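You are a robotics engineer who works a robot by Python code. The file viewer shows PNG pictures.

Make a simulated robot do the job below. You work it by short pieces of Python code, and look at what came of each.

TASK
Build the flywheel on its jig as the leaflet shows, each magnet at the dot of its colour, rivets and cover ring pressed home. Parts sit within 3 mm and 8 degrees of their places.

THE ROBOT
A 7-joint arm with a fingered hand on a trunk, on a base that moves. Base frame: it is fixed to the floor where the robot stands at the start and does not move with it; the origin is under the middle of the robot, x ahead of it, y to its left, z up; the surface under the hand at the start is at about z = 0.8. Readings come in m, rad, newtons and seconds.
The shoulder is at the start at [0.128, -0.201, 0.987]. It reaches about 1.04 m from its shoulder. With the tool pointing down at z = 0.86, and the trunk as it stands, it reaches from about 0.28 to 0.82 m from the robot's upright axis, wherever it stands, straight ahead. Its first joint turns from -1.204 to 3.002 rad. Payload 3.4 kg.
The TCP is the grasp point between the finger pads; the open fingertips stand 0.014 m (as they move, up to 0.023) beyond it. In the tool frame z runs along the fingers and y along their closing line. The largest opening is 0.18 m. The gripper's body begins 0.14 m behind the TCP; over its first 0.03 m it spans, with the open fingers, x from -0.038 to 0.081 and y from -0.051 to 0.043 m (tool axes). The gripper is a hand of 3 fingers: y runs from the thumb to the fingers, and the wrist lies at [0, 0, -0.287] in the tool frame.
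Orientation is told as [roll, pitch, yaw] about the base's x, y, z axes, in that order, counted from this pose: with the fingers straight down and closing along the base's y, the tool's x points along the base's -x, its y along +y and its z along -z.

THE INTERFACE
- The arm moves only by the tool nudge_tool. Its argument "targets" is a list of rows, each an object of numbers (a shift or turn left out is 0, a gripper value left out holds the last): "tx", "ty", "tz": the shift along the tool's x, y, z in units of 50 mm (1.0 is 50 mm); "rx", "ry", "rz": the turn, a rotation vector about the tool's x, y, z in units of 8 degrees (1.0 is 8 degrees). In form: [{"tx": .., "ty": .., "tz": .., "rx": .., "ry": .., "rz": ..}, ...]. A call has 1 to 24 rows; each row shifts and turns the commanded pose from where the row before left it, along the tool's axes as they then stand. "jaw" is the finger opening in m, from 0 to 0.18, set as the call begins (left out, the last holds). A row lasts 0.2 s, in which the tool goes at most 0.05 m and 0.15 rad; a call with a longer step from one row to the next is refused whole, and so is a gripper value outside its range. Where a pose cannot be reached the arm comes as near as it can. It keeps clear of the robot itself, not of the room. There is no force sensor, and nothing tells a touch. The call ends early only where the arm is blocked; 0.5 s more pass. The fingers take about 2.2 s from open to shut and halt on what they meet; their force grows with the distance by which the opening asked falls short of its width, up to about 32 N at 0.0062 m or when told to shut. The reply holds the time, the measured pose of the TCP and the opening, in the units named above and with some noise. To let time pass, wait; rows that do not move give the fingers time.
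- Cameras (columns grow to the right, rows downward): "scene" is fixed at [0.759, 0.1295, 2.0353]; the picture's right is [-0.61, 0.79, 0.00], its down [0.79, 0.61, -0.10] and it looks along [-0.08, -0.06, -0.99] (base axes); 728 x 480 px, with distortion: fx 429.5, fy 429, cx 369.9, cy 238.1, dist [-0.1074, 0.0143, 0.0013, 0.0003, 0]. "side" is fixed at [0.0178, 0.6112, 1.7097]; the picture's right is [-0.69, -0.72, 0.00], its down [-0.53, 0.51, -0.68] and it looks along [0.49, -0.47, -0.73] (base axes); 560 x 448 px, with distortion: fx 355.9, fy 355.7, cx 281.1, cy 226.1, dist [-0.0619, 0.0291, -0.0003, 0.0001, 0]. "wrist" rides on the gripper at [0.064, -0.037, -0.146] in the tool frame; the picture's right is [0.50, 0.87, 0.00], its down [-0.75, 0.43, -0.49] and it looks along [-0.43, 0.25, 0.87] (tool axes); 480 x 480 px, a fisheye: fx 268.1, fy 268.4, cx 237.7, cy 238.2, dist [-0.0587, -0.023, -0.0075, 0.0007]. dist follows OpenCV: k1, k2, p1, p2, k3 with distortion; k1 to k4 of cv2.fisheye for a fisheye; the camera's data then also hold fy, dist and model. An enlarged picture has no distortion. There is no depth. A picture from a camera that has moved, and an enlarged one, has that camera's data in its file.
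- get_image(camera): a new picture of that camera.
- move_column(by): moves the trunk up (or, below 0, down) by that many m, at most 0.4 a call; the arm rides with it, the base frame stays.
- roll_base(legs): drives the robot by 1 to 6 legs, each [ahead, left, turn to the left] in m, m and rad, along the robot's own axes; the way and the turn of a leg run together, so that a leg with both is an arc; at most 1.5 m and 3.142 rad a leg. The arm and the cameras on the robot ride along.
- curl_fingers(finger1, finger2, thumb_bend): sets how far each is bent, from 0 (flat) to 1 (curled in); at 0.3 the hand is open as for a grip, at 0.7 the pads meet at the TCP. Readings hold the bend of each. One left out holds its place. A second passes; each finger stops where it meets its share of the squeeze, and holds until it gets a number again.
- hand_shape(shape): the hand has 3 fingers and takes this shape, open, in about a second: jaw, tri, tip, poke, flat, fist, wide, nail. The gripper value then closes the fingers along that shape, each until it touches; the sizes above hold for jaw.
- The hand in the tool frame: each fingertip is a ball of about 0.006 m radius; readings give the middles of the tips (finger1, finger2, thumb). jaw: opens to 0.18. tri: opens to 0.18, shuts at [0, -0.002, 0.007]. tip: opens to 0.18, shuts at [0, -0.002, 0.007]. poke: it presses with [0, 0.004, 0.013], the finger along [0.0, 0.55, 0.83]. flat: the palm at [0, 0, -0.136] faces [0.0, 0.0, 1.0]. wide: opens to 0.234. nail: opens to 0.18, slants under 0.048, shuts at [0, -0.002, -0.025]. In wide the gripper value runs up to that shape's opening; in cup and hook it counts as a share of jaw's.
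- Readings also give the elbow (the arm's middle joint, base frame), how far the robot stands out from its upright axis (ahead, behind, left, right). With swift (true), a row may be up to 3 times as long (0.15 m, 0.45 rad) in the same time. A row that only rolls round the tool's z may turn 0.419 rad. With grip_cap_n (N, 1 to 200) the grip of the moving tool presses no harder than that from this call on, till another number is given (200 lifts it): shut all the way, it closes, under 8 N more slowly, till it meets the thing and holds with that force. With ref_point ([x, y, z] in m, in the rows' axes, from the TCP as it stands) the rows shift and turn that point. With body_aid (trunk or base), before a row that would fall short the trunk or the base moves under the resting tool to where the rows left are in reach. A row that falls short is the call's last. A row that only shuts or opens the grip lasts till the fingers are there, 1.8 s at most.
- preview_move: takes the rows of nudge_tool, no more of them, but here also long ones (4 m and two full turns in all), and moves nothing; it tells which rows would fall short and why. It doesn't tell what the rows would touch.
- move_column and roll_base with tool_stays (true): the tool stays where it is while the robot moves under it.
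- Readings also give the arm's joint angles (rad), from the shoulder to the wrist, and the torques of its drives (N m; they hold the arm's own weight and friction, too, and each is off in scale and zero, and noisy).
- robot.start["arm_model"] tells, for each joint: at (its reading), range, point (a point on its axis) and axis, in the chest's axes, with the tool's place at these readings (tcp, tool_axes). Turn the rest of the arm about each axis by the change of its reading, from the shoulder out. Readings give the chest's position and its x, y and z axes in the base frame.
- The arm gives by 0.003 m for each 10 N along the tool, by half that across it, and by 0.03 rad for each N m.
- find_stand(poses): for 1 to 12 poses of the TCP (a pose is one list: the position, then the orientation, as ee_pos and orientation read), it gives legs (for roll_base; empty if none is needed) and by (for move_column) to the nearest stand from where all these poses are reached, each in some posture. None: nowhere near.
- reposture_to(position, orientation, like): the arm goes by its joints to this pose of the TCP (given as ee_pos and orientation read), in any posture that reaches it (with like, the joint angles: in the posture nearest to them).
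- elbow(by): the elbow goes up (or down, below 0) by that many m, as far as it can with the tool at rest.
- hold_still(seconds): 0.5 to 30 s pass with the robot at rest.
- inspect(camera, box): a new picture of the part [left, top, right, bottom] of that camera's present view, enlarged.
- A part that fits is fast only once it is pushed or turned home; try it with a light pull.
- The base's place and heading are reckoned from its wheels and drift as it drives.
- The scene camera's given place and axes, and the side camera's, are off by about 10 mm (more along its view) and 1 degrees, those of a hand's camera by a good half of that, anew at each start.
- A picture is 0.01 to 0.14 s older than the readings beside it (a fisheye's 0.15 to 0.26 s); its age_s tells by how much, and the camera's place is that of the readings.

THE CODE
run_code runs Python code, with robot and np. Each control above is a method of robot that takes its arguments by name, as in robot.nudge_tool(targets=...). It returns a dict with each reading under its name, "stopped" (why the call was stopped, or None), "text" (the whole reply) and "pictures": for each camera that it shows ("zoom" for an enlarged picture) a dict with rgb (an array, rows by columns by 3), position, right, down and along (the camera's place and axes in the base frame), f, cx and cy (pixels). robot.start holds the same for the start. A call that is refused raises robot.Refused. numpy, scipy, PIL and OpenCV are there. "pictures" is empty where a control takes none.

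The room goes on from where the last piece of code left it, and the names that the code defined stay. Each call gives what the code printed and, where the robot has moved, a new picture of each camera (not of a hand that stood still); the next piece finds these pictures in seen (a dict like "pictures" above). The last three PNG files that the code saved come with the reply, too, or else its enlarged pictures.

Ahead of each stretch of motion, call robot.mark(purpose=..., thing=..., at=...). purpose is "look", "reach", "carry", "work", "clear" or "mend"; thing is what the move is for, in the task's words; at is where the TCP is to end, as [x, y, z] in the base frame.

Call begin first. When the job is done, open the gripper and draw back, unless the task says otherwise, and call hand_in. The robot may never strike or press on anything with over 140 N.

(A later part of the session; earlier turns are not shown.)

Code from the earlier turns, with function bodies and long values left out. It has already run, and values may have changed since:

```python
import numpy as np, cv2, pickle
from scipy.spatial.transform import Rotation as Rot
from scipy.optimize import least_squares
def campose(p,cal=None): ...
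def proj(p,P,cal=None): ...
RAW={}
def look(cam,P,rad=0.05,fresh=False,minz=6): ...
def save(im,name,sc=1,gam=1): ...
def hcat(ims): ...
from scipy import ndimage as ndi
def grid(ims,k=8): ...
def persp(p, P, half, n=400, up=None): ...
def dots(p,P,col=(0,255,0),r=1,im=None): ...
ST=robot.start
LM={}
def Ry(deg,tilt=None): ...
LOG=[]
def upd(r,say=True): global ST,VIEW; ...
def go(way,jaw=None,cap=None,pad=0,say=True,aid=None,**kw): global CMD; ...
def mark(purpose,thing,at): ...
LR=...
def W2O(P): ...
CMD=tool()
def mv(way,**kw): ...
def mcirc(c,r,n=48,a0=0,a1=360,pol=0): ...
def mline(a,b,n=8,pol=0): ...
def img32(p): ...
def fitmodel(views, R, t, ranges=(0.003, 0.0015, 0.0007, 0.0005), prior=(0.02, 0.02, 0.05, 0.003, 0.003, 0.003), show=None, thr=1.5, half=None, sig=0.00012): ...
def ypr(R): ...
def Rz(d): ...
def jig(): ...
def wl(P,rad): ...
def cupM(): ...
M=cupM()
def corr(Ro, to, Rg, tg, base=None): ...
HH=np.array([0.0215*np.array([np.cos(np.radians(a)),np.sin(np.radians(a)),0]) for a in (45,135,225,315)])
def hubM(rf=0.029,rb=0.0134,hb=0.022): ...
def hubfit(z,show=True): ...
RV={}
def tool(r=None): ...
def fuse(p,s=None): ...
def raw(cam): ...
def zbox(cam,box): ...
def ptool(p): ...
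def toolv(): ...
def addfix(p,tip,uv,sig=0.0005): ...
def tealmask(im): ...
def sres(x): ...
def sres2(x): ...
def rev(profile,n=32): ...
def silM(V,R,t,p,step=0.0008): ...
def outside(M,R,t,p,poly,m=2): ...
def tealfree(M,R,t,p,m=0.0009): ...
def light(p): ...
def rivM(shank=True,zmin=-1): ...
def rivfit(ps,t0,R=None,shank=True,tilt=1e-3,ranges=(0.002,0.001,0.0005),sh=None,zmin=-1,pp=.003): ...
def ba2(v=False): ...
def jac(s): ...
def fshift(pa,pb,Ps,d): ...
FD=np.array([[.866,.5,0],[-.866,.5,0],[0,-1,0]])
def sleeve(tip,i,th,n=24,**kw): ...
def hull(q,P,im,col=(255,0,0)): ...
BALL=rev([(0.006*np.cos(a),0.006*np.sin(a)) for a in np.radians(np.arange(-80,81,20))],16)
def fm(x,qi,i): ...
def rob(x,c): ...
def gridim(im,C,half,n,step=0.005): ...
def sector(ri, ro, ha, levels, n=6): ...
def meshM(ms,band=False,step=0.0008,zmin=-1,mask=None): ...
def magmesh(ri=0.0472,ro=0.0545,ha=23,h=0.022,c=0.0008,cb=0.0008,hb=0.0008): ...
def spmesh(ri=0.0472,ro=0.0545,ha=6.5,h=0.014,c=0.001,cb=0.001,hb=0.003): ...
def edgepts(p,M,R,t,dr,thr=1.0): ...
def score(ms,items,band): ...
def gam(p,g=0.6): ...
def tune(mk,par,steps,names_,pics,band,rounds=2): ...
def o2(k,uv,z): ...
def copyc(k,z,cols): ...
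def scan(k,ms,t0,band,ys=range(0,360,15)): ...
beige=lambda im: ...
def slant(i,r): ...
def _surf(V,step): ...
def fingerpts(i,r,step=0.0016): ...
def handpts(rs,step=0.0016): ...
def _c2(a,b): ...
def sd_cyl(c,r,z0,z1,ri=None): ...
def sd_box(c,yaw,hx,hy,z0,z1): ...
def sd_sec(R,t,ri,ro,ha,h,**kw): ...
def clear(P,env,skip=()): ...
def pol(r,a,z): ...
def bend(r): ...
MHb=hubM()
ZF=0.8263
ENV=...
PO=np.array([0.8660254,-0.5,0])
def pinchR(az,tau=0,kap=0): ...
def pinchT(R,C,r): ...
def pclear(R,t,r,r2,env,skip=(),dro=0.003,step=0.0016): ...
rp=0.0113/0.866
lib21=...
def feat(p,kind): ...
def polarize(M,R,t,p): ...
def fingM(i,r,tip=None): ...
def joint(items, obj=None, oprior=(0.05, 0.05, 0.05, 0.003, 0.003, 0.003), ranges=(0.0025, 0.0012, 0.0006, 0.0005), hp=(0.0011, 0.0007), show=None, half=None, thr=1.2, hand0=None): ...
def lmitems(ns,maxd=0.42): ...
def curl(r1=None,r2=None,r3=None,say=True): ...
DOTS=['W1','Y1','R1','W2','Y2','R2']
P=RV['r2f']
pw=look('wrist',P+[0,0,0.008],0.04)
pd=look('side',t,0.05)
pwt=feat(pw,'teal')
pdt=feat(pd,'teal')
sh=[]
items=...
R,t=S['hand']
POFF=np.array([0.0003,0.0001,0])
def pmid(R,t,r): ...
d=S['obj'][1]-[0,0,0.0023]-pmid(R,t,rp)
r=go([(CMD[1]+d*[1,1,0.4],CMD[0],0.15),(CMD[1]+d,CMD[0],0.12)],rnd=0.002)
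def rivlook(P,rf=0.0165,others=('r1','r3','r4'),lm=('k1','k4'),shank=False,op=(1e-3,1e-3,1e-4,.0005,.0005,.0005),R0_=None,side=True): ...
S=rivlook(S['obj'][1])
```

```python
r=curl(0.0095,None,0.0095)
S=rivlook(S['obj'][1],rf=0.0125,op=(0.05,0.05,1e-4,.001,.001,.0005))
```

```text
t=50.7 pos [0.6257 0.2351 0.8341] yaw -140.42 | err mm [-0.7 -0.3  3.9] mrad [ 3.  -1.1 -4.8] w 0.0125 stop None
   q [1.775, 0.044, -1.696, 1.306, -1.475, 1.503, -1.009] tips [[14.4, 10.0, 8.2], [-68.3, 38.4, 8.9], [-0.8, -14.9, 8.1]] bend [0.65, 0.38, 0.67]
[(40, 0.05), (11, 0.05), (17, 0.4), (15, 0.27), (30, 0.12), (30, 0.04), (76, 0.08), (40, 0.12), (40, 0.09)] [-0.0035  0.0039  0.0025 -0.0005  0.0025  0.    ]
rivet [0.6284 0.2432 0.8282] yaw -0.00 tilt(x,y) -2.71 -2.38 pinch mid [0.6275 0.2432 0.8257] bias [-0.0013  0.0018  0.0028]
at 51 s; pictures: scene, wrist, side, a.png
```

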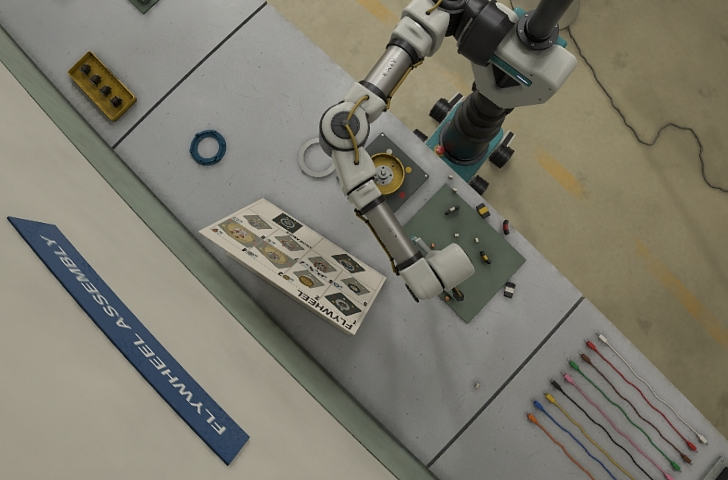

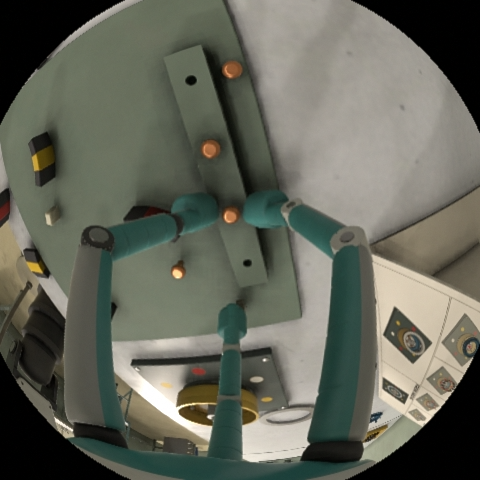

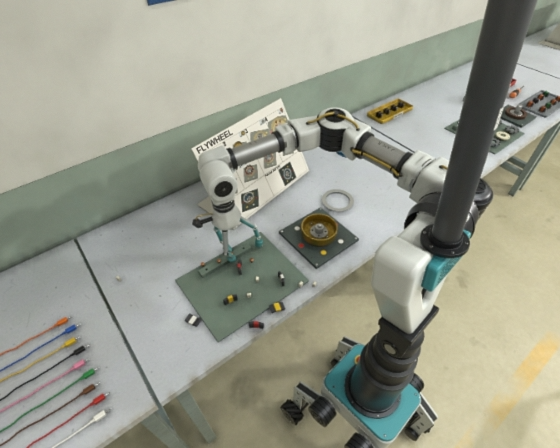

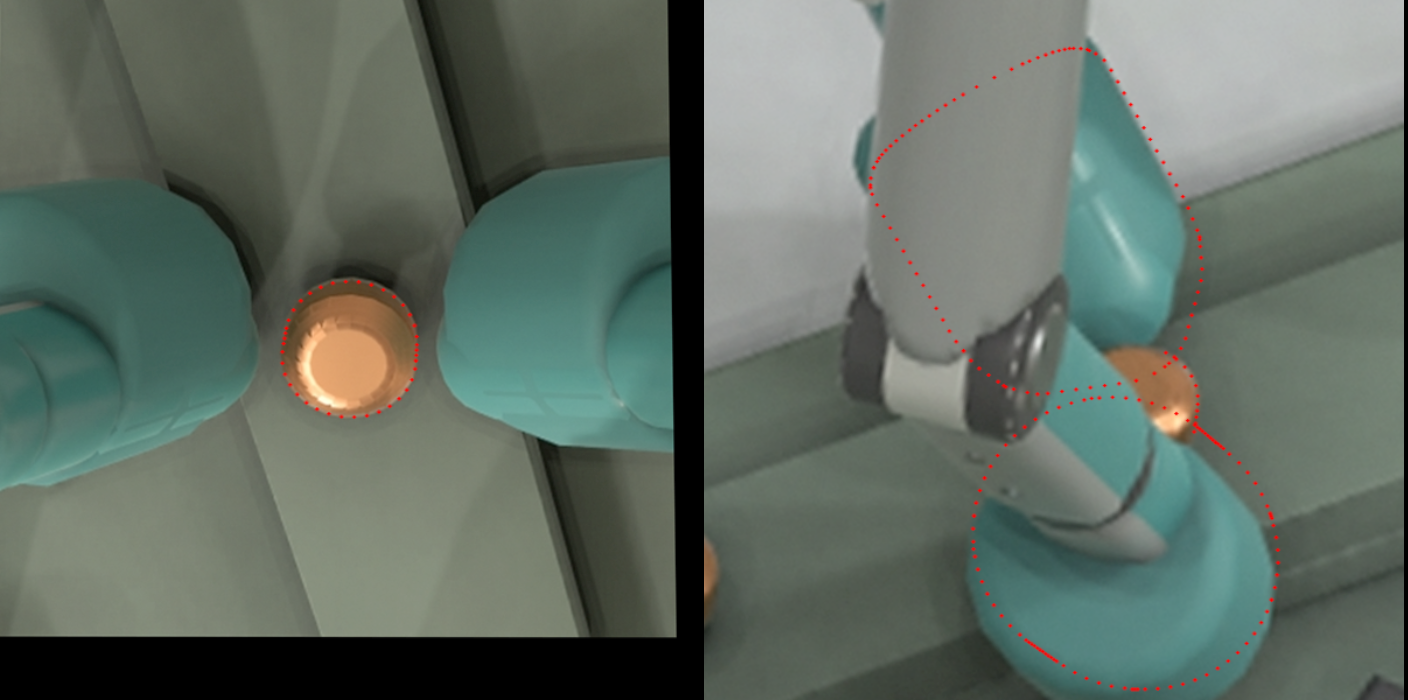

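```python
def fingers3(S,rs,ids=(0,2),cams=('wrist','side'),sh=None):
    R,t=S['hand']; ps=[]
    for c in cams:
        p=feat(look(c,t-R@[0,0,0.0],0.05),'teal')
        if c=='wrist': p['adj']=S['adj']
        ps.append(p)
    out={}
    for i in ids:
        tip=FD[i]*rs[i]+[0,0,0.007]; V=np.vstack([sleeve(tip,i,slant(i,rs[i]),n=32),BALL+tip])-tip
        f=lambda R_,t_,p:polarize(silM(V,R_,t_,p,0.0012)[0],R_,t_,p)
        a=fitmodel([(p,f) for p in ps],R,t+R@tip,ranges=(0.003,0.0015,0.0007),prior=(0.03,0.03,0.01,.003,.003,.003),thr=6,show=sh,sig=0.0002); out[i]=(a[0],a[1],V)
        print(i,'tip (tool)',np.round(R.T@(a[1]-t)*1000,2),'world',a[1],'rot',np.round(np.degrees(Rot.from_matrix(R.T@a[0]).as_rotvec()),1),'inl %.2f'%a[3])
    return out
sh=[]; F=fingers3(S,{0:0.0155,2:0.0155},sh=sh)
for i,(Rf,tf,V) in F.items():
    Pn=_surf(V,0.0007)@Rf.T+tf; d=ENV['rack'](Pn); print(i,'rack clearance',d.min(),Pn[d.argmin()],'mR2',ENV['mR2'](Pn).min())
save(grid([cv2.resize(s,(480,480)) for s in sh],4),'a.png',gam=0.8)
print(ST['joint torques'])
```

```text
0 tip (tool) [13.48  9.12  8.63] world [0.6411 0.2385 0.8241] rot [ 0.7  1.1 -0.5] inl 0.83
2 tip (tool) [ -0.21 -14.77   9.05] world [0.6153 0.2481 0.8237] rot [0.  0.6 0.4] inl 0.74
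0 rack clearance -0.00041357497890892603 [0.6398 0.2406 0.8179] mR2 0.046363934812325154
2 rack clearance -0.0007601077992880345 [0.6187 0.2564 0.8175] mR2 0.010782038874197796
[24.64, 0.25, 9.3, -1.09, 0.27, 0.4, 0.15]
at 51 s; pictures: a.png
```

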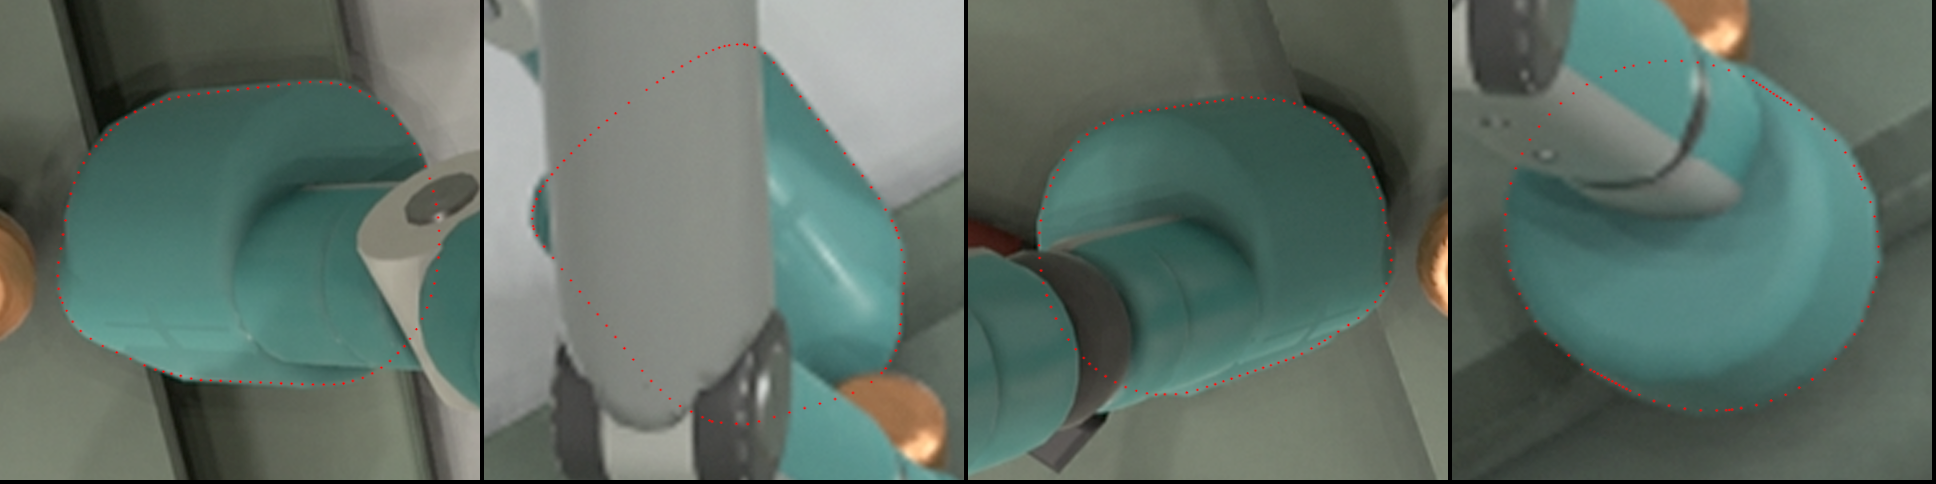

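```python
r=go([(CMD[1]+[0.0003,0.0002,0.0018],CMD[0],0.1)],pad=4)
S=rivlook(S['obj'][1],rf=0.0135,op=(0.05,0.05,1e-4,.001,.001,.0005))
F=fingers3(S,{0:0.0135,2:0.0135})
for i,(Rf,tf,V) in F.items():
    Pn=_surf(V,0.0007)@Rf.T+tf; d=ENV['rack'](Pn); print(i,'rack clearance',d.min())
```

```text
t=51.8 pos [0.6259 0.2351 0.8342] yaw -140.42 | err mm [-0.8 -0.5  2.2] mrad [ 0.5  2.  -4.8] w 0.0125 stop None
   q [1.775, 0.042, -1.696, 1.3, -1.473, 1.506, -1.012] tips [[14.4, 10.0, 8.2], [-68.6, 40.4, 9.6], [-0.8, -14.9, 8.1]] bend [0.65, 0.38, 0.67]
[(40, 0.05), (11, 0.04), (25, 0.23), (31, 0.33), (30, 0.1), (30, 0.04), (77, 0.08), (40, 0.1), (40, 0.09)] [-0.0038  0.0032  0.0024 -0.0003  0.0024 -0.0012]
rivet [0.6284 0.2432 0.8282] yaw 0.00 tilt(x,y) -2.63 -2.33 pinch mid [0.6274 0.2432 0.8257] bias [-0.0017  0.0017  0.001 ]
0 tip (tool) [13.51  9.11  8.43] world [0.6411 0.2386 0.8242] rot [ 0.6  1.1 -0.3] inl 0.84
2 tip (tool) [ -0.21 -14.62   8.79] world [0.6154 0.248  0.8239] rot [0.2 0.3 0.4] inl 0.71
0 rack clearance -0.00037150901339866316
2 rack clearance -0.0006481605842755429
at 52 s; pictures: scene, wrist, side, a.png
```

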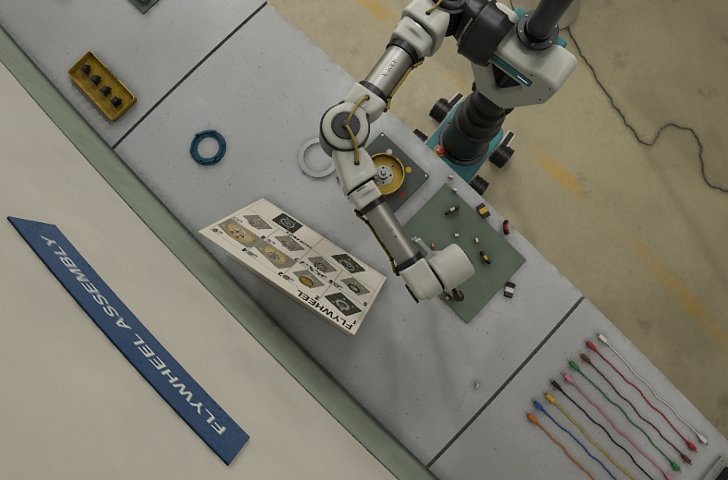

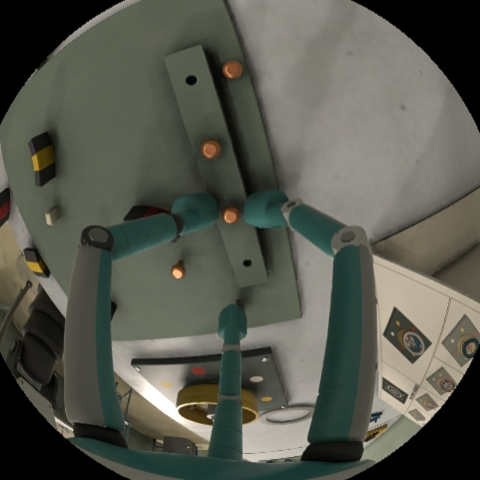

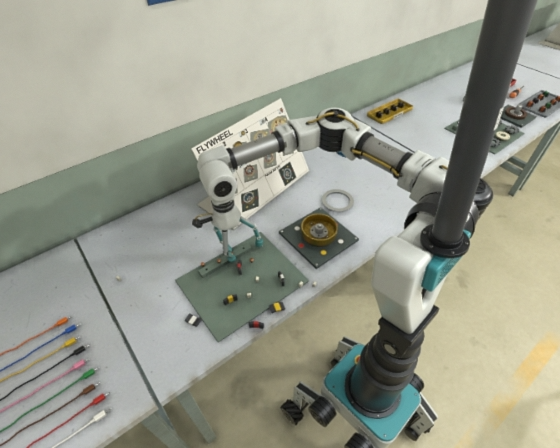

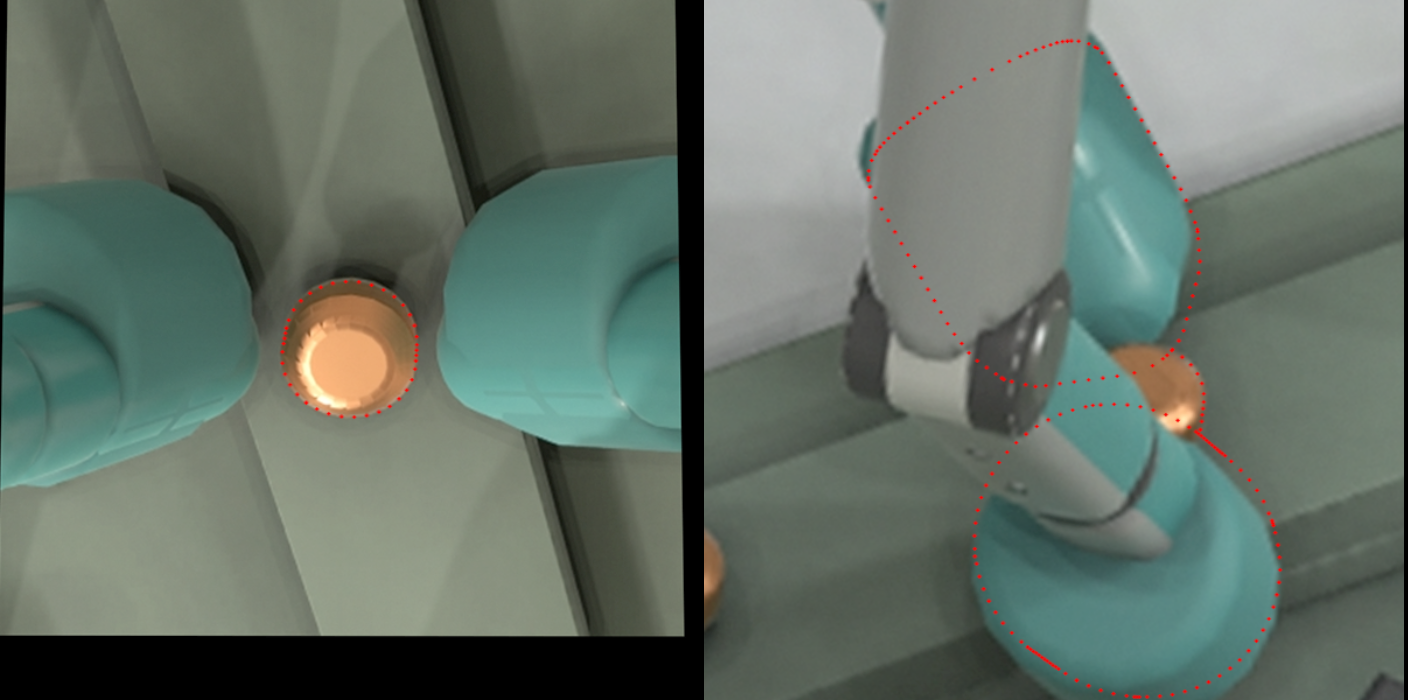

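```python
for s,c in LOG[-9:]:
    print(s['clock'],s['joint torques'],s['joint angles'],np.round(c[1]*1000,1),np.round((np.array(s['ee_pos'])-c[1])*1000,1),s['trunk travel left (down, up)'])
```

```text
42.0 [24.92, 0.71, 9.55, -0.57, 0.78, 0.02, 0.11] [1.834, 0.052, -1.695, 1.311, -1.415, 1.487, 0.211] [630.4 241.6 859.8] [-1.9  1.4  3.3] [-0.239, 0.303]
43.0 [22.41, -1.26, 8.04, -0.42, 0.73, -0.15, 0.13] [1.798, 0.04, -1.723, 1.302, -1.45, 1.454, 0.223] [630.5 243.7 828.4] [-0.7  0.3  5.4] [-0.239, 0.303]
43.3 [20.55, 0.54, 6.25, 0.31, 0.55, -0.06, 0.05] [1.798, 0.04, -1.724, 1.304, -1.452, 1.452, 0.225] [629.3 242.7 825.4] [0.4 1.1 8. ] [-0.239, 0.303]
44.4 [25.62, 0.25, 9.7, -1.35, 0.91, 0.23, 0.06] [1.829, 0.045, -1.7, 1.304, -1.428, 1.485, 0.22] [630.8 242.6 854.9] [-0.3 -0.5  3.3] [-0.239, 0.303]
45.8 [24.76, 0.41, 9.66, -0.7, 0.79, 0.19, 0.06] [1.829, 0.045, -1.7, 1.304, -1.426, 1.485, 0.22] [630.8 242.6 854.9] [-0.2 -0.5  3.4] [-0.239, 0.303]
48.5 [24.08, 0.49, 9.58, -0.5, 0.76, 0.2, 0.05] [1.794, 0.042, -1.682, 1.295, -1.459, 1.524, -1.016] [628.  236.1 846.1] [-1.1  1.   3.8] [-0.239, 0.303]
49.7 [24.76, 0.07, 9.56, -0.17, 0.71, 0.09, -0.01] [1.775, 0.044, -1.696, 1.304, -1.477, 1.503, -1.007] [626.4 235.4 830.2] [-0.2 -0.6  3.6] [-0.239, 0.303]
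50.7 [24.64, 0.25, 9.3, -1.09, 0.27, 0.4, 0.15] [1.775, 0.044, -1.696, 1.306, -1.475, 1.503, -1.009] [626.4 235.4 830.2] [-0.7 -0.3  3.9] [-0.239, 0.303]
51.8 [26.81, 0.48, 10.54, -1.86, 0.11, -0.23, 0.11] [1.775, 0.042, -1.696, 1.3, -1.473, 1.506, -1.012] [626.7 235.6 832. ] [-0.8 -0.5  2.2] [-0.239, 0.303]
at 52 s; pictures: none, as the robot has not moved
```

```python
r=curl(0.0165,None,0.0165)
r=go([(CMD[1]+[0.0003,0.0002,-0.001],CMD[0],0.1)],cap=12,pad=2)
S=rivlook(S['obj'][1],rf=0.0165)
F=fingers3(S,{0:0.0165,2:0.0165})
for i,(Rf,tf,V) in F.items():
    Pn=_surf(V,0.0007)@Rf.T+tf; d=ENV['rack'](Pn); print(i,'rack clearance',d.min())
```

```text
t=53.3 pos [0.6263 0.2375 0.8351] yaw -140.53 | err mm [-0.4  1.9  3.1] mrad [ 2.9 -2.5 -6.8] w 0.016 stop None
   q [1.775, 0.042, -1.695, 1.3, -1.475, 1.504, -1.011] tips [[16.2, 9.4, 6.4], [-72.3, 42.5, 9.1], [0.4, -18.1, 6.7]] bend [0.65, 0.36, 0.65]
t=54.3 pos [0.6262 0.2375 0.8351] yaw -140.53 | err mm [-0.8  1.7  4.1] mrad [ 2.9 -2.5 -6.8] w 0.016 stop None
   q [1.775, 0.042, -1.695, 1.3, -1.475, 1.504, -1.011] tips [[16.2, 9.4, 6.4], [-83.2, 47.9, 6.9], [0.4, -18.1, 6.7]] bend [0.65, 0.31, 0.65]
[(40, 0.05), (19, 0.1), (31, 0.25), (63, 0.25), (30, 0.12), (30, 0.05), (77, 0.1), (40, 0.14), (40, 0.1)] [-0.0071  0.0043  0.0029  0.0001  0.0019 -0.0006]
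rivet [0.6285 0.2434 0.8281] yaw 0.00 tilt(x,y) -0.00 -0.00 pinch mid [0.6285 0.2439 0.8265] bias [-0.0009  0.0021  0.0028]
0 tip (tool) [15.24  9.05  7.24] world [0.6435 0.2404 0.8262] rot [ 1.6 -0.1 -0.4] inl 0.76
2 tip (tool) [ -0.18 -17.34   7.8 ] world [0.6147 0.2508 0.8256] rot [-0.4  0.1 -0.1] inl 0.73
0 rack clearance 0.0023093407315142307
2 rack clearance 0.0009004396202971351
at 54 s; pictures: scene, wrist, side, a.png
```

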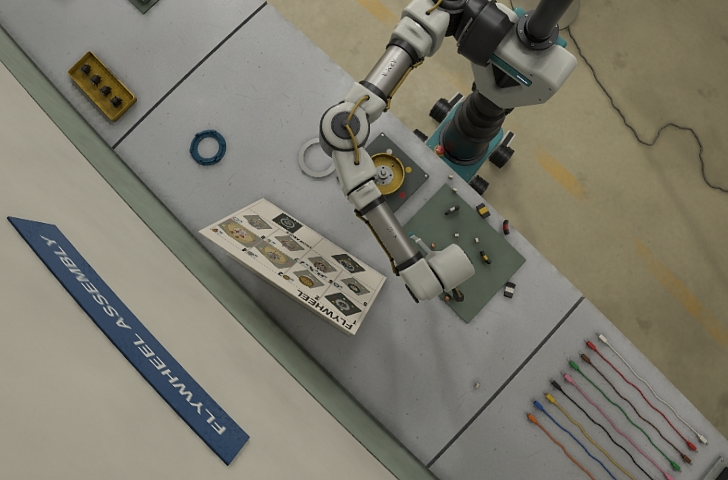

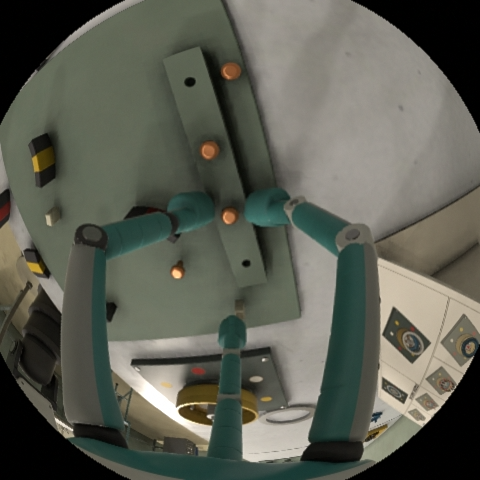

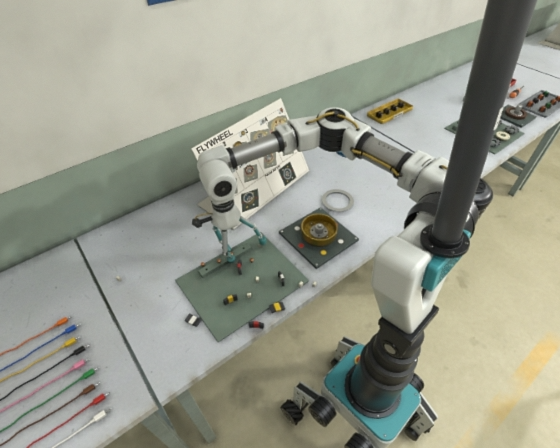

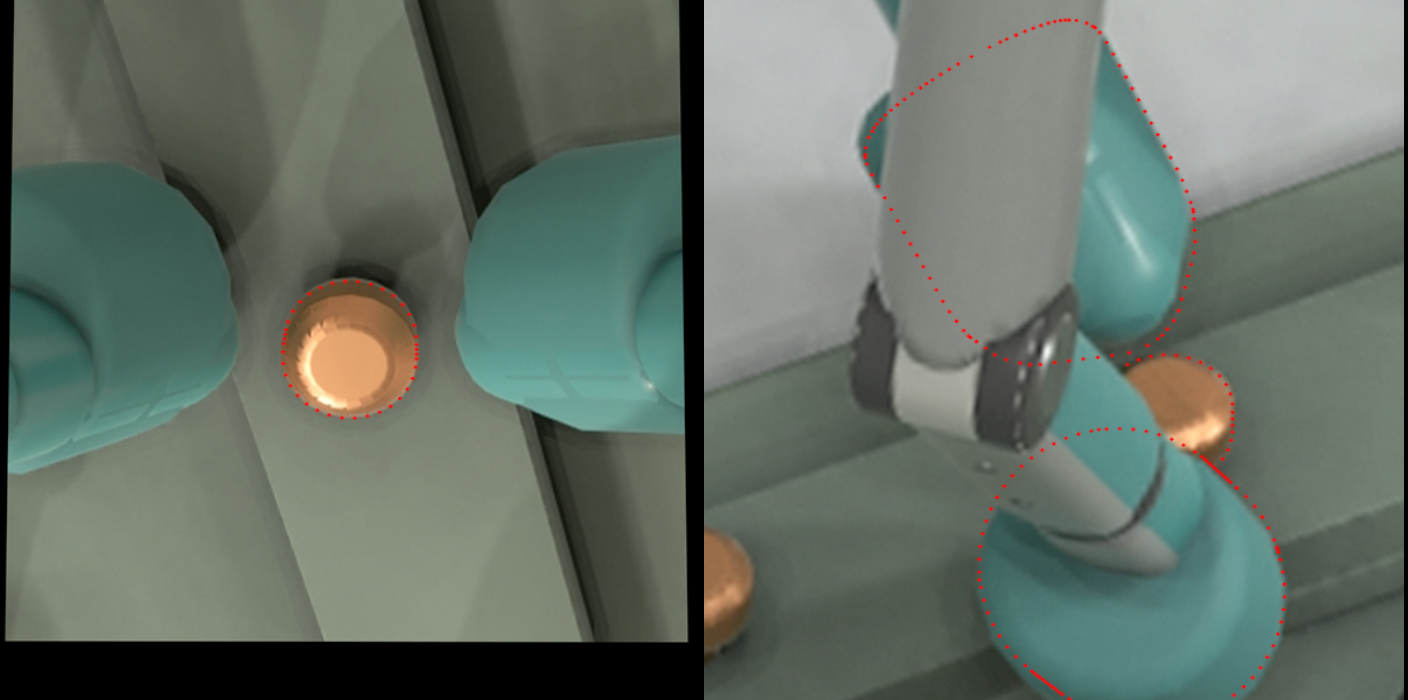

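```python
P=S['obj'][1]
for az in (66,70,74,78,82):
    for g in (0.0022,0.0012):
        R=pinchR(az,2); t=pinchT(R,P-[0,0,g],rp)
        print(az,g,[round(ENV['rack'](fingerpts(i,0.0133,0.0008)@R.T+t).min()*1000,2) for i in (0,2)],round(clear(handpts([None,0.096,None])@R.T+t,ENV)[0]*1000,1))
R,t=S['hand']; print('now',[round(ENV['rack'](fingerpts(i,0.0133,0.0008)@R.T+t).min()*1000,2) for i in (0,2)],np.degrees(np.arctan2(*(R@PO)[1::-1])))
```

```text
66 0.0022 [np.float64(0.04), np.float64(-0.48)] 5.7
66 0.0012 [np.float64(0.82), np.float64(0.3)] 6.6
70 0.0022 [np.float64(-0.05), np.float64(-0.21)] 3.0
70 0.0012 [np.float64(0.67), np.float64(0.62)] 3.9
74 0.0022 [np.float64(-0.17), np.float64(-0.0)] 2.8
74 0.0012 [np.float64(0.48), np.float64(0.87)] 3.8
78 0.0022 [np.float64(-0.33), np.float64(0.35)] 4.0
78 0.0012 [np.float64(0.25), np.float64(1.18)] 4.9
82 0.0022 [np.float64(-0.56), np.float64(0.62)] 6.9
82 0.0012 [np.float64(-0.01), np.float64(1.52)] 7.7
now [np.float64(0.25), np.float64(0.28)] 69.6776367217364
at 54 s; pictures: none, as the robot has not moved
```

```python
r=curl(0.011,None,0.011); print(ST['joint torques'])
S=rivlook(S['obj'][1],rf=0.0135,op=(0.05,0.05,1e-4,.001,.001,.0005))
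F=fingers3(S,{0:0.0135,2:0.0135})
for i,(Rf,tf,V) in F.items():
    Pn=_surf(V,0.0007)@Rf.T+tf; d=ENV['rack'](Pn); print(i,'rack clearance',d.min(),'ball to axis',np.linalg.norm((tf-S['obj'][1])[:2]))
```

```text
t=55.2 pos [0.6262 0.2375 0.8351] yaw -140.53 | err mm [-0.8  1.7  4.1] mrad [ 2.9 -2.5 -6.8] w 0.0087 stop None
   q [1.775, 0.042, -1.695, 1.3, -1.475, 1.504, -1.011] tips [[12.3, 7.3, 6.9], [-84.0, 47.8, 6.5], [0.1, -13.1, 6.6]] bend [0.67, 0.3, 0.67]
[24.78, -0.2, 9.86, -0.6, 0.79, 0.24, 0.17]
[(25, 0.04), (9, 0.03), (33, 0.07), (80, 0.23), (30, 0.12), (30, 0.04), (76, 0.09), (40, 0.14), (40, 0.11)] [-0.0011  0.0034  0.0022  0.0001  0.0016 -0.0005]
rivet [0.6286 0.2427 0.8282] yaw 0.00 tilt(x,y) -0.13 -3.86 pinch mid [0.6285 0.2436 0.8266] bias [-0.001   0.0018  0.0029]
0 tip (tool) [11.72  7.09  7.33] world [0.6395 0.2394 0.8263] rot [ 0.6  0.1 -0.5] inl 0.85
2 tip (tool) [ -0.21 -12.79   7.84] world [0.6176 0.2471 0.8258] rot [-0.5 -0.6  0.2] inl 0.72
0 rack clearance 0.00012336286022703117 ball to axis 0.011306284886446014
2 rack clearance -0.0002627274981361616 ball to axis 0.011907151176502715
at 55 s; pictures: scene, wrist, side, a.png
```

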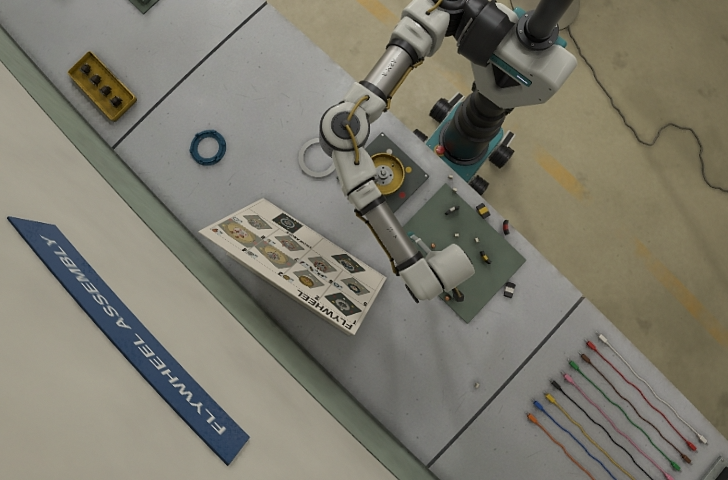

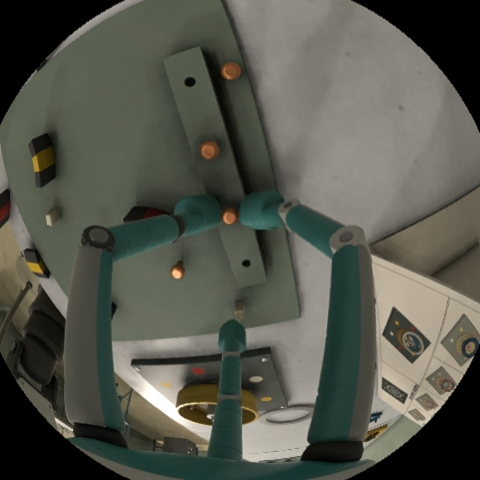

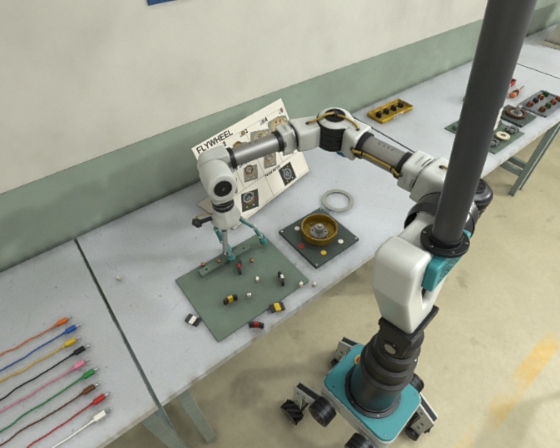

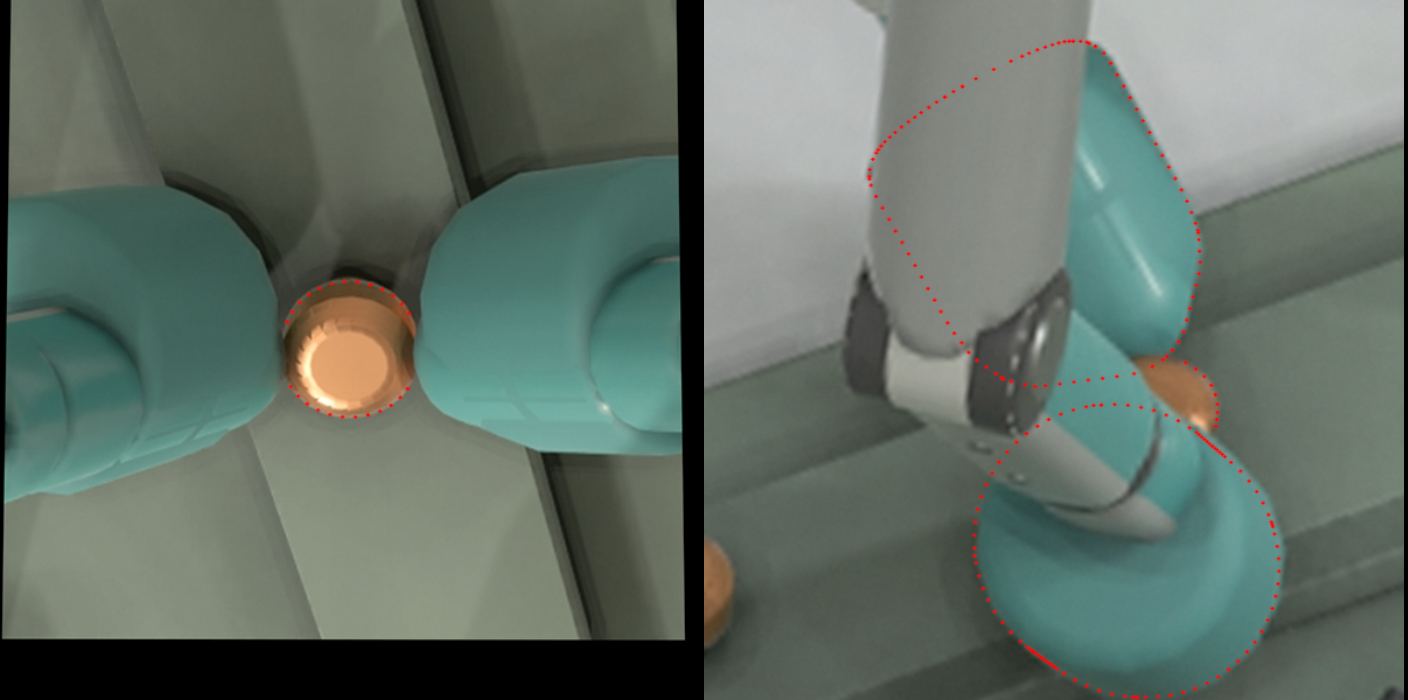

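```python
J,JY,JR=jig()
H=[pol(0.0215,a,ZF+0.004) for a in (45,135,225,315)]
mark('carry','rivet',H[0]+[0,0,0.018])
r=go([(CMD[1]+[0,0,0.012],CMD[0],0.15),(CMD[1]+[0,0,0.03],CMD[0],0.35)])
S=rivlook(S['obj'][1]+[0,0,0.03],rf=0.013,shank=True,op=(0.2,0.2,1e-4,.002,.002,.002),side=True)
```

```text
t=56.7 pos [0.627  0.2347 0.8635] yaw -140.53 | err mm [ 0.  -1.1  2.5] mrad [ 2.9 -2.5 -6.8] w 0.0087 stop None
   q [1.812, 0.044, -1.669, 1.3, -1.447, 1.543, -1.014] tips [[12.3, 7.3, 6.9], [-84.0, 47.8, 6.5], [0.1, -13.1, 6.6]] bend [0.67, 0.3, 0.67]
[(39, 0.04), (21, 0.08), (33, 0.12), (57, 0.25), (30, 0.1), (30, 0.03), (72, 0.15), (40, 0.14), (40, 0.14)] [ 0.0016  0.0008  0.0014  0.0003  0.0026 -0.0011]
rivet [0.6292 0.242  0.8557] yaw -0.00 tilt(x,y) 0.55 -1.02 pinch mid [0.6293 0.2432 0.8552] bias [-0.0001  0.0014  0.0015]
at 57 s; pictures: scene, wrist, side, a.png
```

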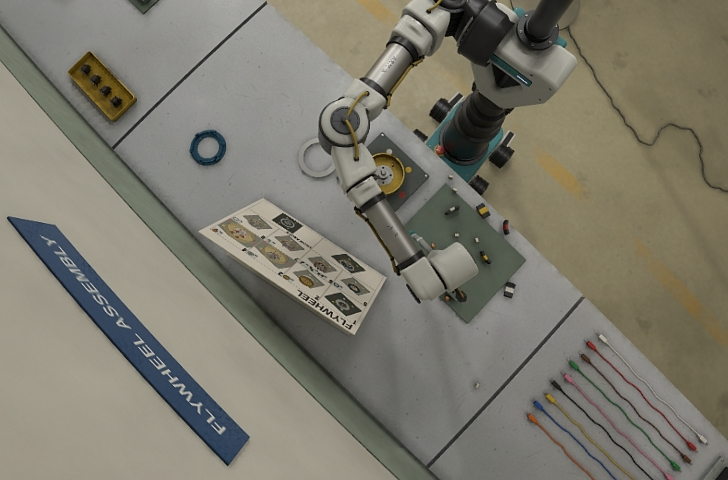

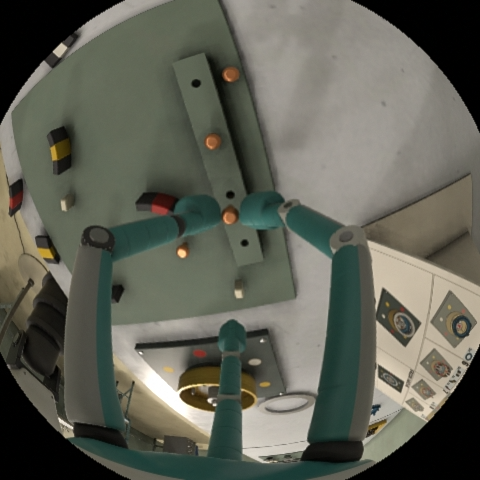

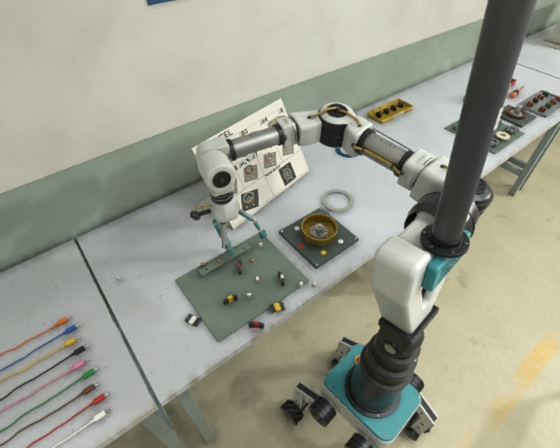

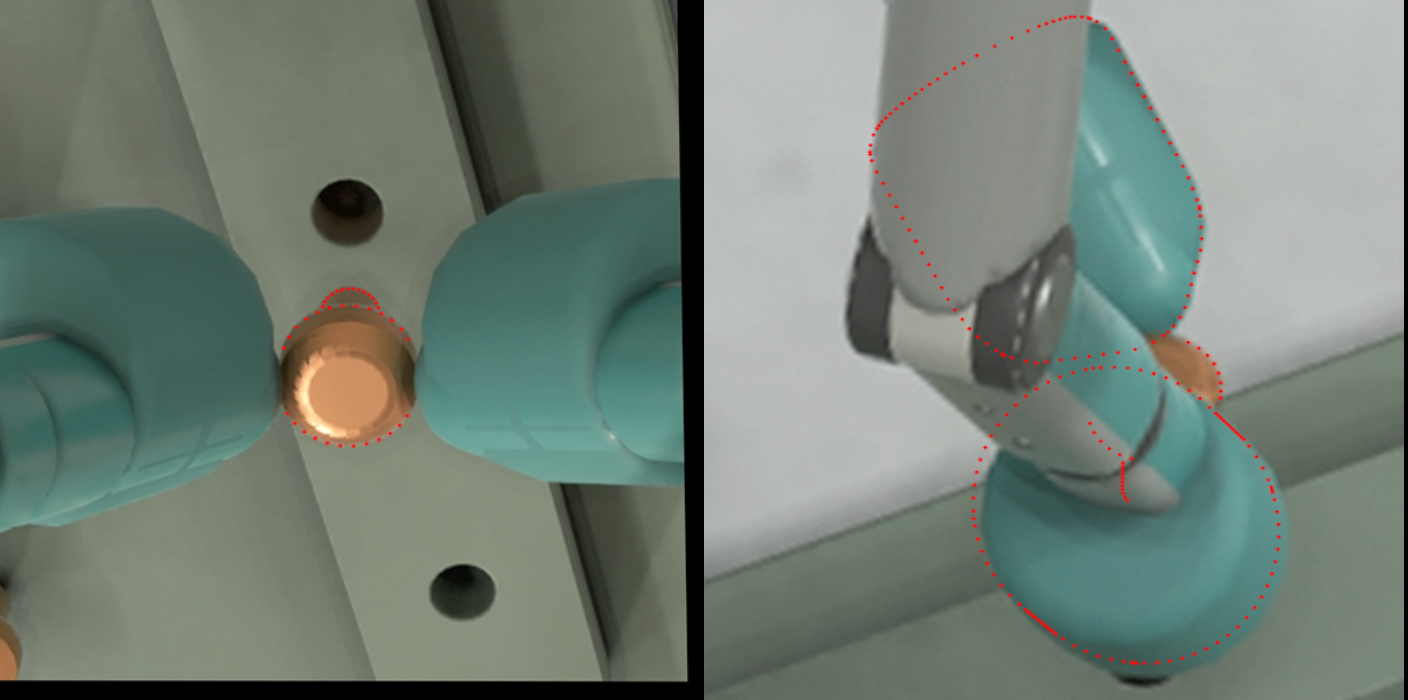

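```python
BP=np.array([-0.0015,0.0012,0.0028]); BR=np.array([0.001,0.0,-0.002])
RIN=np.array([0.0001,-0.0009,0.0017]); Rh_=S['hand'][0]; RINT=Rh_.T@RIN+PO*rp/2+[0,0,0.007]+POFF   # rivet top in the tool frame
Rg=pinchR(JY+45+20,2); top=H[0]+[0,0,0.0177+0.020]; tg_=top-Rg@RINT; print(tg_)
r=mv([([0.60,0.19,0.895],pinchR(68,2)),(tg_+[0.012,0.03,0.018],Rg),(tg_,Rg,0.6)],rnd=0.03)
def holelook(k,top,R0_=None,op=(0.1,0.1,1e-4,.001,.001,.001),rf=0.0133):
    raw('wrist'); R,t=toolv(); Hk=H[k]
    pw=look('wrist',(top+Hk)/2,0.022); pj_=look('wrist',J*[1,1,0]+[0,0,0.84],0.05); pd=look('side',t,0.05); ps_=look('scene',t,0.05); sh=[]
    HM=lambda R_,t_,p:tealfree(nocu(HUBV(R_,t_,p),R_,t_,p),R_,t_,p)
    items=[(feat(pw,'cu'),rivM(True),'obj'),(feat(pd,'cu'),rivM(True),'obj'),(pj_,HM,HUBP,0.00012),(pw,lambda R_,t_,p:HM(R_,t_,p),HUBP,0.0001)]
    items+=[(feat(p,'teal'),fingM(i,rf),'hand',0.0004) for i in (0,2) for p in (pd,ps_)]+lmitems(DOTS)
    S=joint(items,(np.eye(3) if R0_ is None else R0_,top),oprior=op,show=sh,hp=(0.003,0.0008),half=0.03)
    R,t=S['hand']; Ro,to=S['obj']; tip=to+Ro@[0,0,-0.0177]; print(S['fit'],S['dh'])
    print('top',to,ypr(Ro),'in tool',np.round((R.T@(to-t)-RINT)*1000,2),'| tip-hole mm',np.round((tip-Hk)*1000,2),'bias',t-CMD[1]); S['tip']=tip
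    save(grid([cv2.resize(s,(500,500)) for s in sh[:4]],4)[:,:2000],'a.png',gam=0.8); return S
def nocu(M,R,t,p):
    uv=np.round(proj(p,M[:,:3]@R.T+t)).astype(int); Hh,W=p['rgb'].shape[:2]; f=p['rgb'].astype(float)
    cu=((f[...,0]-f[...,1])/(f[...,0]+f[...,1]+20)>0.11).astype(np.uint8); cu=cv2.dilate(cv2.morphologyEx(cu,cv2.MORPH_OPEN,np.ones((5,5),np.uint8)),np.ones((9,9),np.uint8))
    return M[cu[np.clip(uv[:,1],0,Hh-1),np.clip(uv[:,0],0,W-1)]==0]
def HUBV(R,t,p):
    Mx=MHb; cam=R.T@(campose(p)[1]-t); low=Mx[:,2]<0.001; vis=np.ones(len(Mx),bool)
    for z in np.linspace(0.002,0.022,8):
        q=Mx[:,:3]+(cam-Mx[:,:3])*(z/cam[2]); vis&=~(low&(np.hypot(q[:,0],q[:,1])<0.0142))
    q=Mx[:,:3]+(cam-Mx[:,:3])*((0.021-Mx[:,2:3])/(cam[2]-Mx[:,2:3])); vis&=np.hypot(q[:,0],q[:,1])<0.054
    vis&=~(~low&(np.hypot(Mx[:,0],Mx[:,1])<0.012))
    return Mx[vis]
HUBP=(Rz(-96.6),np.array([0.5002,-0.023,0.8302])); H=[HH[i]@HUBP[0].T+HUBP[1] for i in (1,2,3,0)]; print(H)
S=holelook(0,top)
```

```text
[ 0.5133 -0.0142  0.8735]
t=59.2 pos [ 0.5119 -0.0153  0.873 ] yaw -150.96 | err mm [-2.9  0.1  2.3] mrad [ 1.2 -3.6 -2.7] w 0.0087 stop None
   q [1.866, 0.749, -1.667, 2.084, -1.463, 1.559, -0.75] tips [[12.3, 7.3, 6.9], [-84.0, 47.8, 6.5], [0.1, -13.1, 6.6]] bend [0.67, 0.3, 0.67]
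[array([ 0.517 , -0.0096,  0.8302]), array([ 0.4868, -0.0062,  0.8302]), array([ 0.4834, -0.0364,  0.8302]), array([ 0.5136, -0.0398,  0.8302])]
[(38, 0.06), (19, 0.17), (84, 0.17), (46, 0.13), (42, 0.26), (55, 0.44), (65, 0.44), (26, 0.35), (30, 0.13), (27, 0.09), (30, 0.09)] [ 0.0171 -0.006  -0.0013  0.0013  0.002   0.0004]
top [ 0.5174 -0.009   0.8674] yaw 0.00 tilt(x,y) -0.23 -2.69 in tool [0.23 0.01 0.55] | tip-hole mm [ 0.4   1.51 19.5 ] bias [-0.0011  0.0017  0.0026]
at 59 s; pictures: scene, wrist, side, a.png
```

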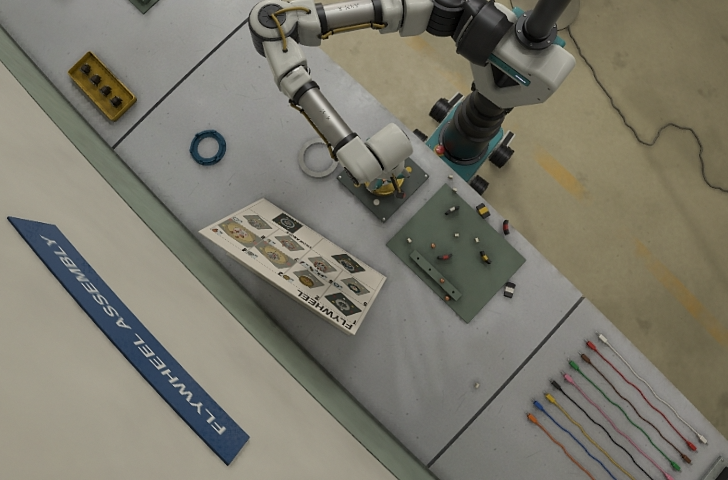

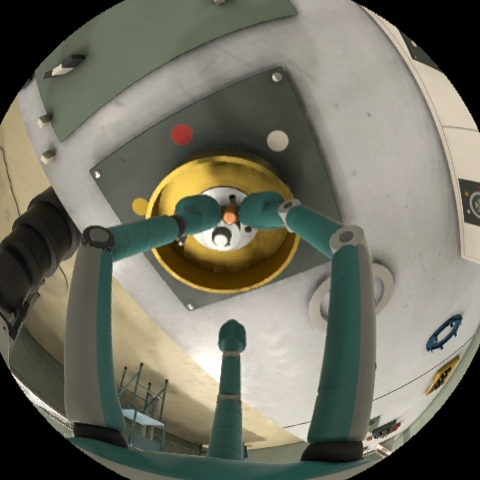

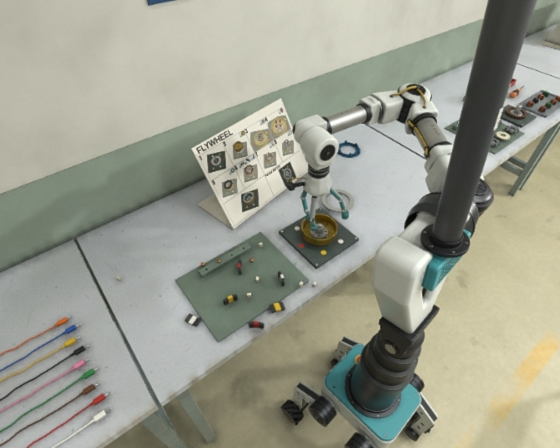

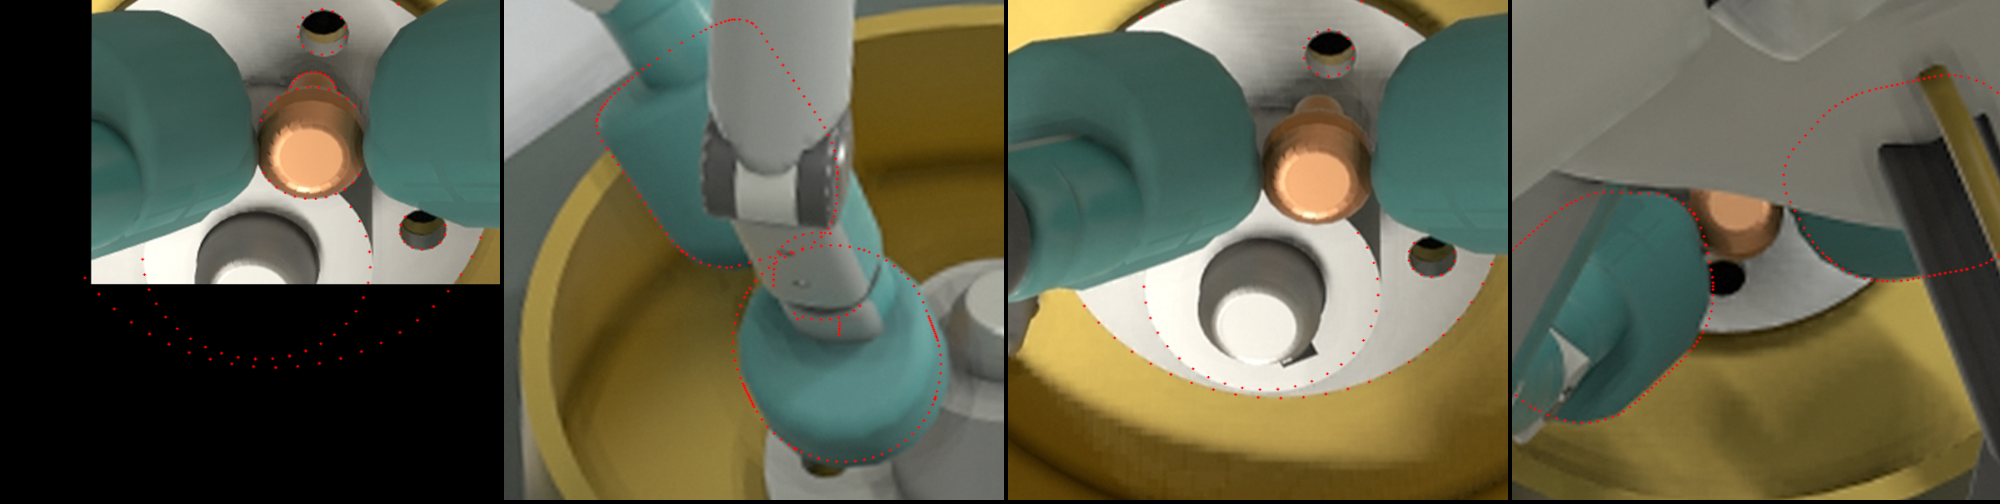

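```python
top=S['obj'][1]; R,t=toolv(); Hk=H[0]
pw=look('wrist',(top+Hk)/2,0.022); pj_=look('wrist',J*[1,1,0]+[0,0,0.84],0.062); pd=look('side',t,0.05); ps_=look('scene',t,0.05)
HM=lambda R_,t_,p:tealfree(nocu(HUBV(R_,t_,p),R_,t_,p),R_,t_,p)
RIM=lambda R_,t_,p:tealfree(M[40:220],R_,t_,p)
CUPP=(Rz(JY),np.array([0.5002,-0.0229,ZF]))
dots_=lmitems(DOTS); hubi=[(pj_,HM,HUBP,0.00012),(pw,HM,HUBP,0.0001)]; rimi=[(pj_,RIM,CUPP,0.00015)]; fi=[(feat(p,'teal'),fingM(i,0.0133),'hand',0.0004) for i in (0,2) for p in (pd,ps_)]
for nm,it in [('dots',dots_),('hub',hubi),('dots+hub',dots_+hubi),('dots+rim',dots_+rimi),('fingers',fi)]:
    S2=joint(it,hp=(0.003,0.0008)); print(nm,S2['dh']*1000,S2['fit'],S2['hand'][1])
```

```text
dots [ 2.48   -2.33    0.2893  1.7595  3.0009  1.0711] [(30, 0.1), (25, 0.04), (30, 0.08)] [ 0.5141 -0.0127  0.874 ]
hub [ 3.6693  0.0603  1.2647 -0.6868  0.2726 -1.7576] [(78, 0.3), (42, 0.23)] [ 0.5116 -0.0154  0.8712]
dots+hub [ 2.6884 -2.8347  0.0595  1.5828  2.9878  0.7709] [(30, 0.1), (25, 0.04), (30, 0.09), (84, 0.07), (45, 0.09)] [ 0.5139 -0.0127  0.8737]
dots+rim [ 7.6648 -3.5549 -0.3904  1.6016  2.6209  0.8305] [(30, 0.1), (25, 0.05), (30, 0.07), (144, 0.17)] [ 0.5139 -0.0131  0.8738]
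fingers [-0.2975 -2.4932  3.4182  1.3477  1.0968 -0.4077] [(41, 0.12), (58, 0.07), (82, 0.2), (26, 0.08)] [ 0.5136 -0.0146  0.8726]
at 59 s; pictures: 503_zoom.png, 504_zoom.png, 505_zoom.png
```

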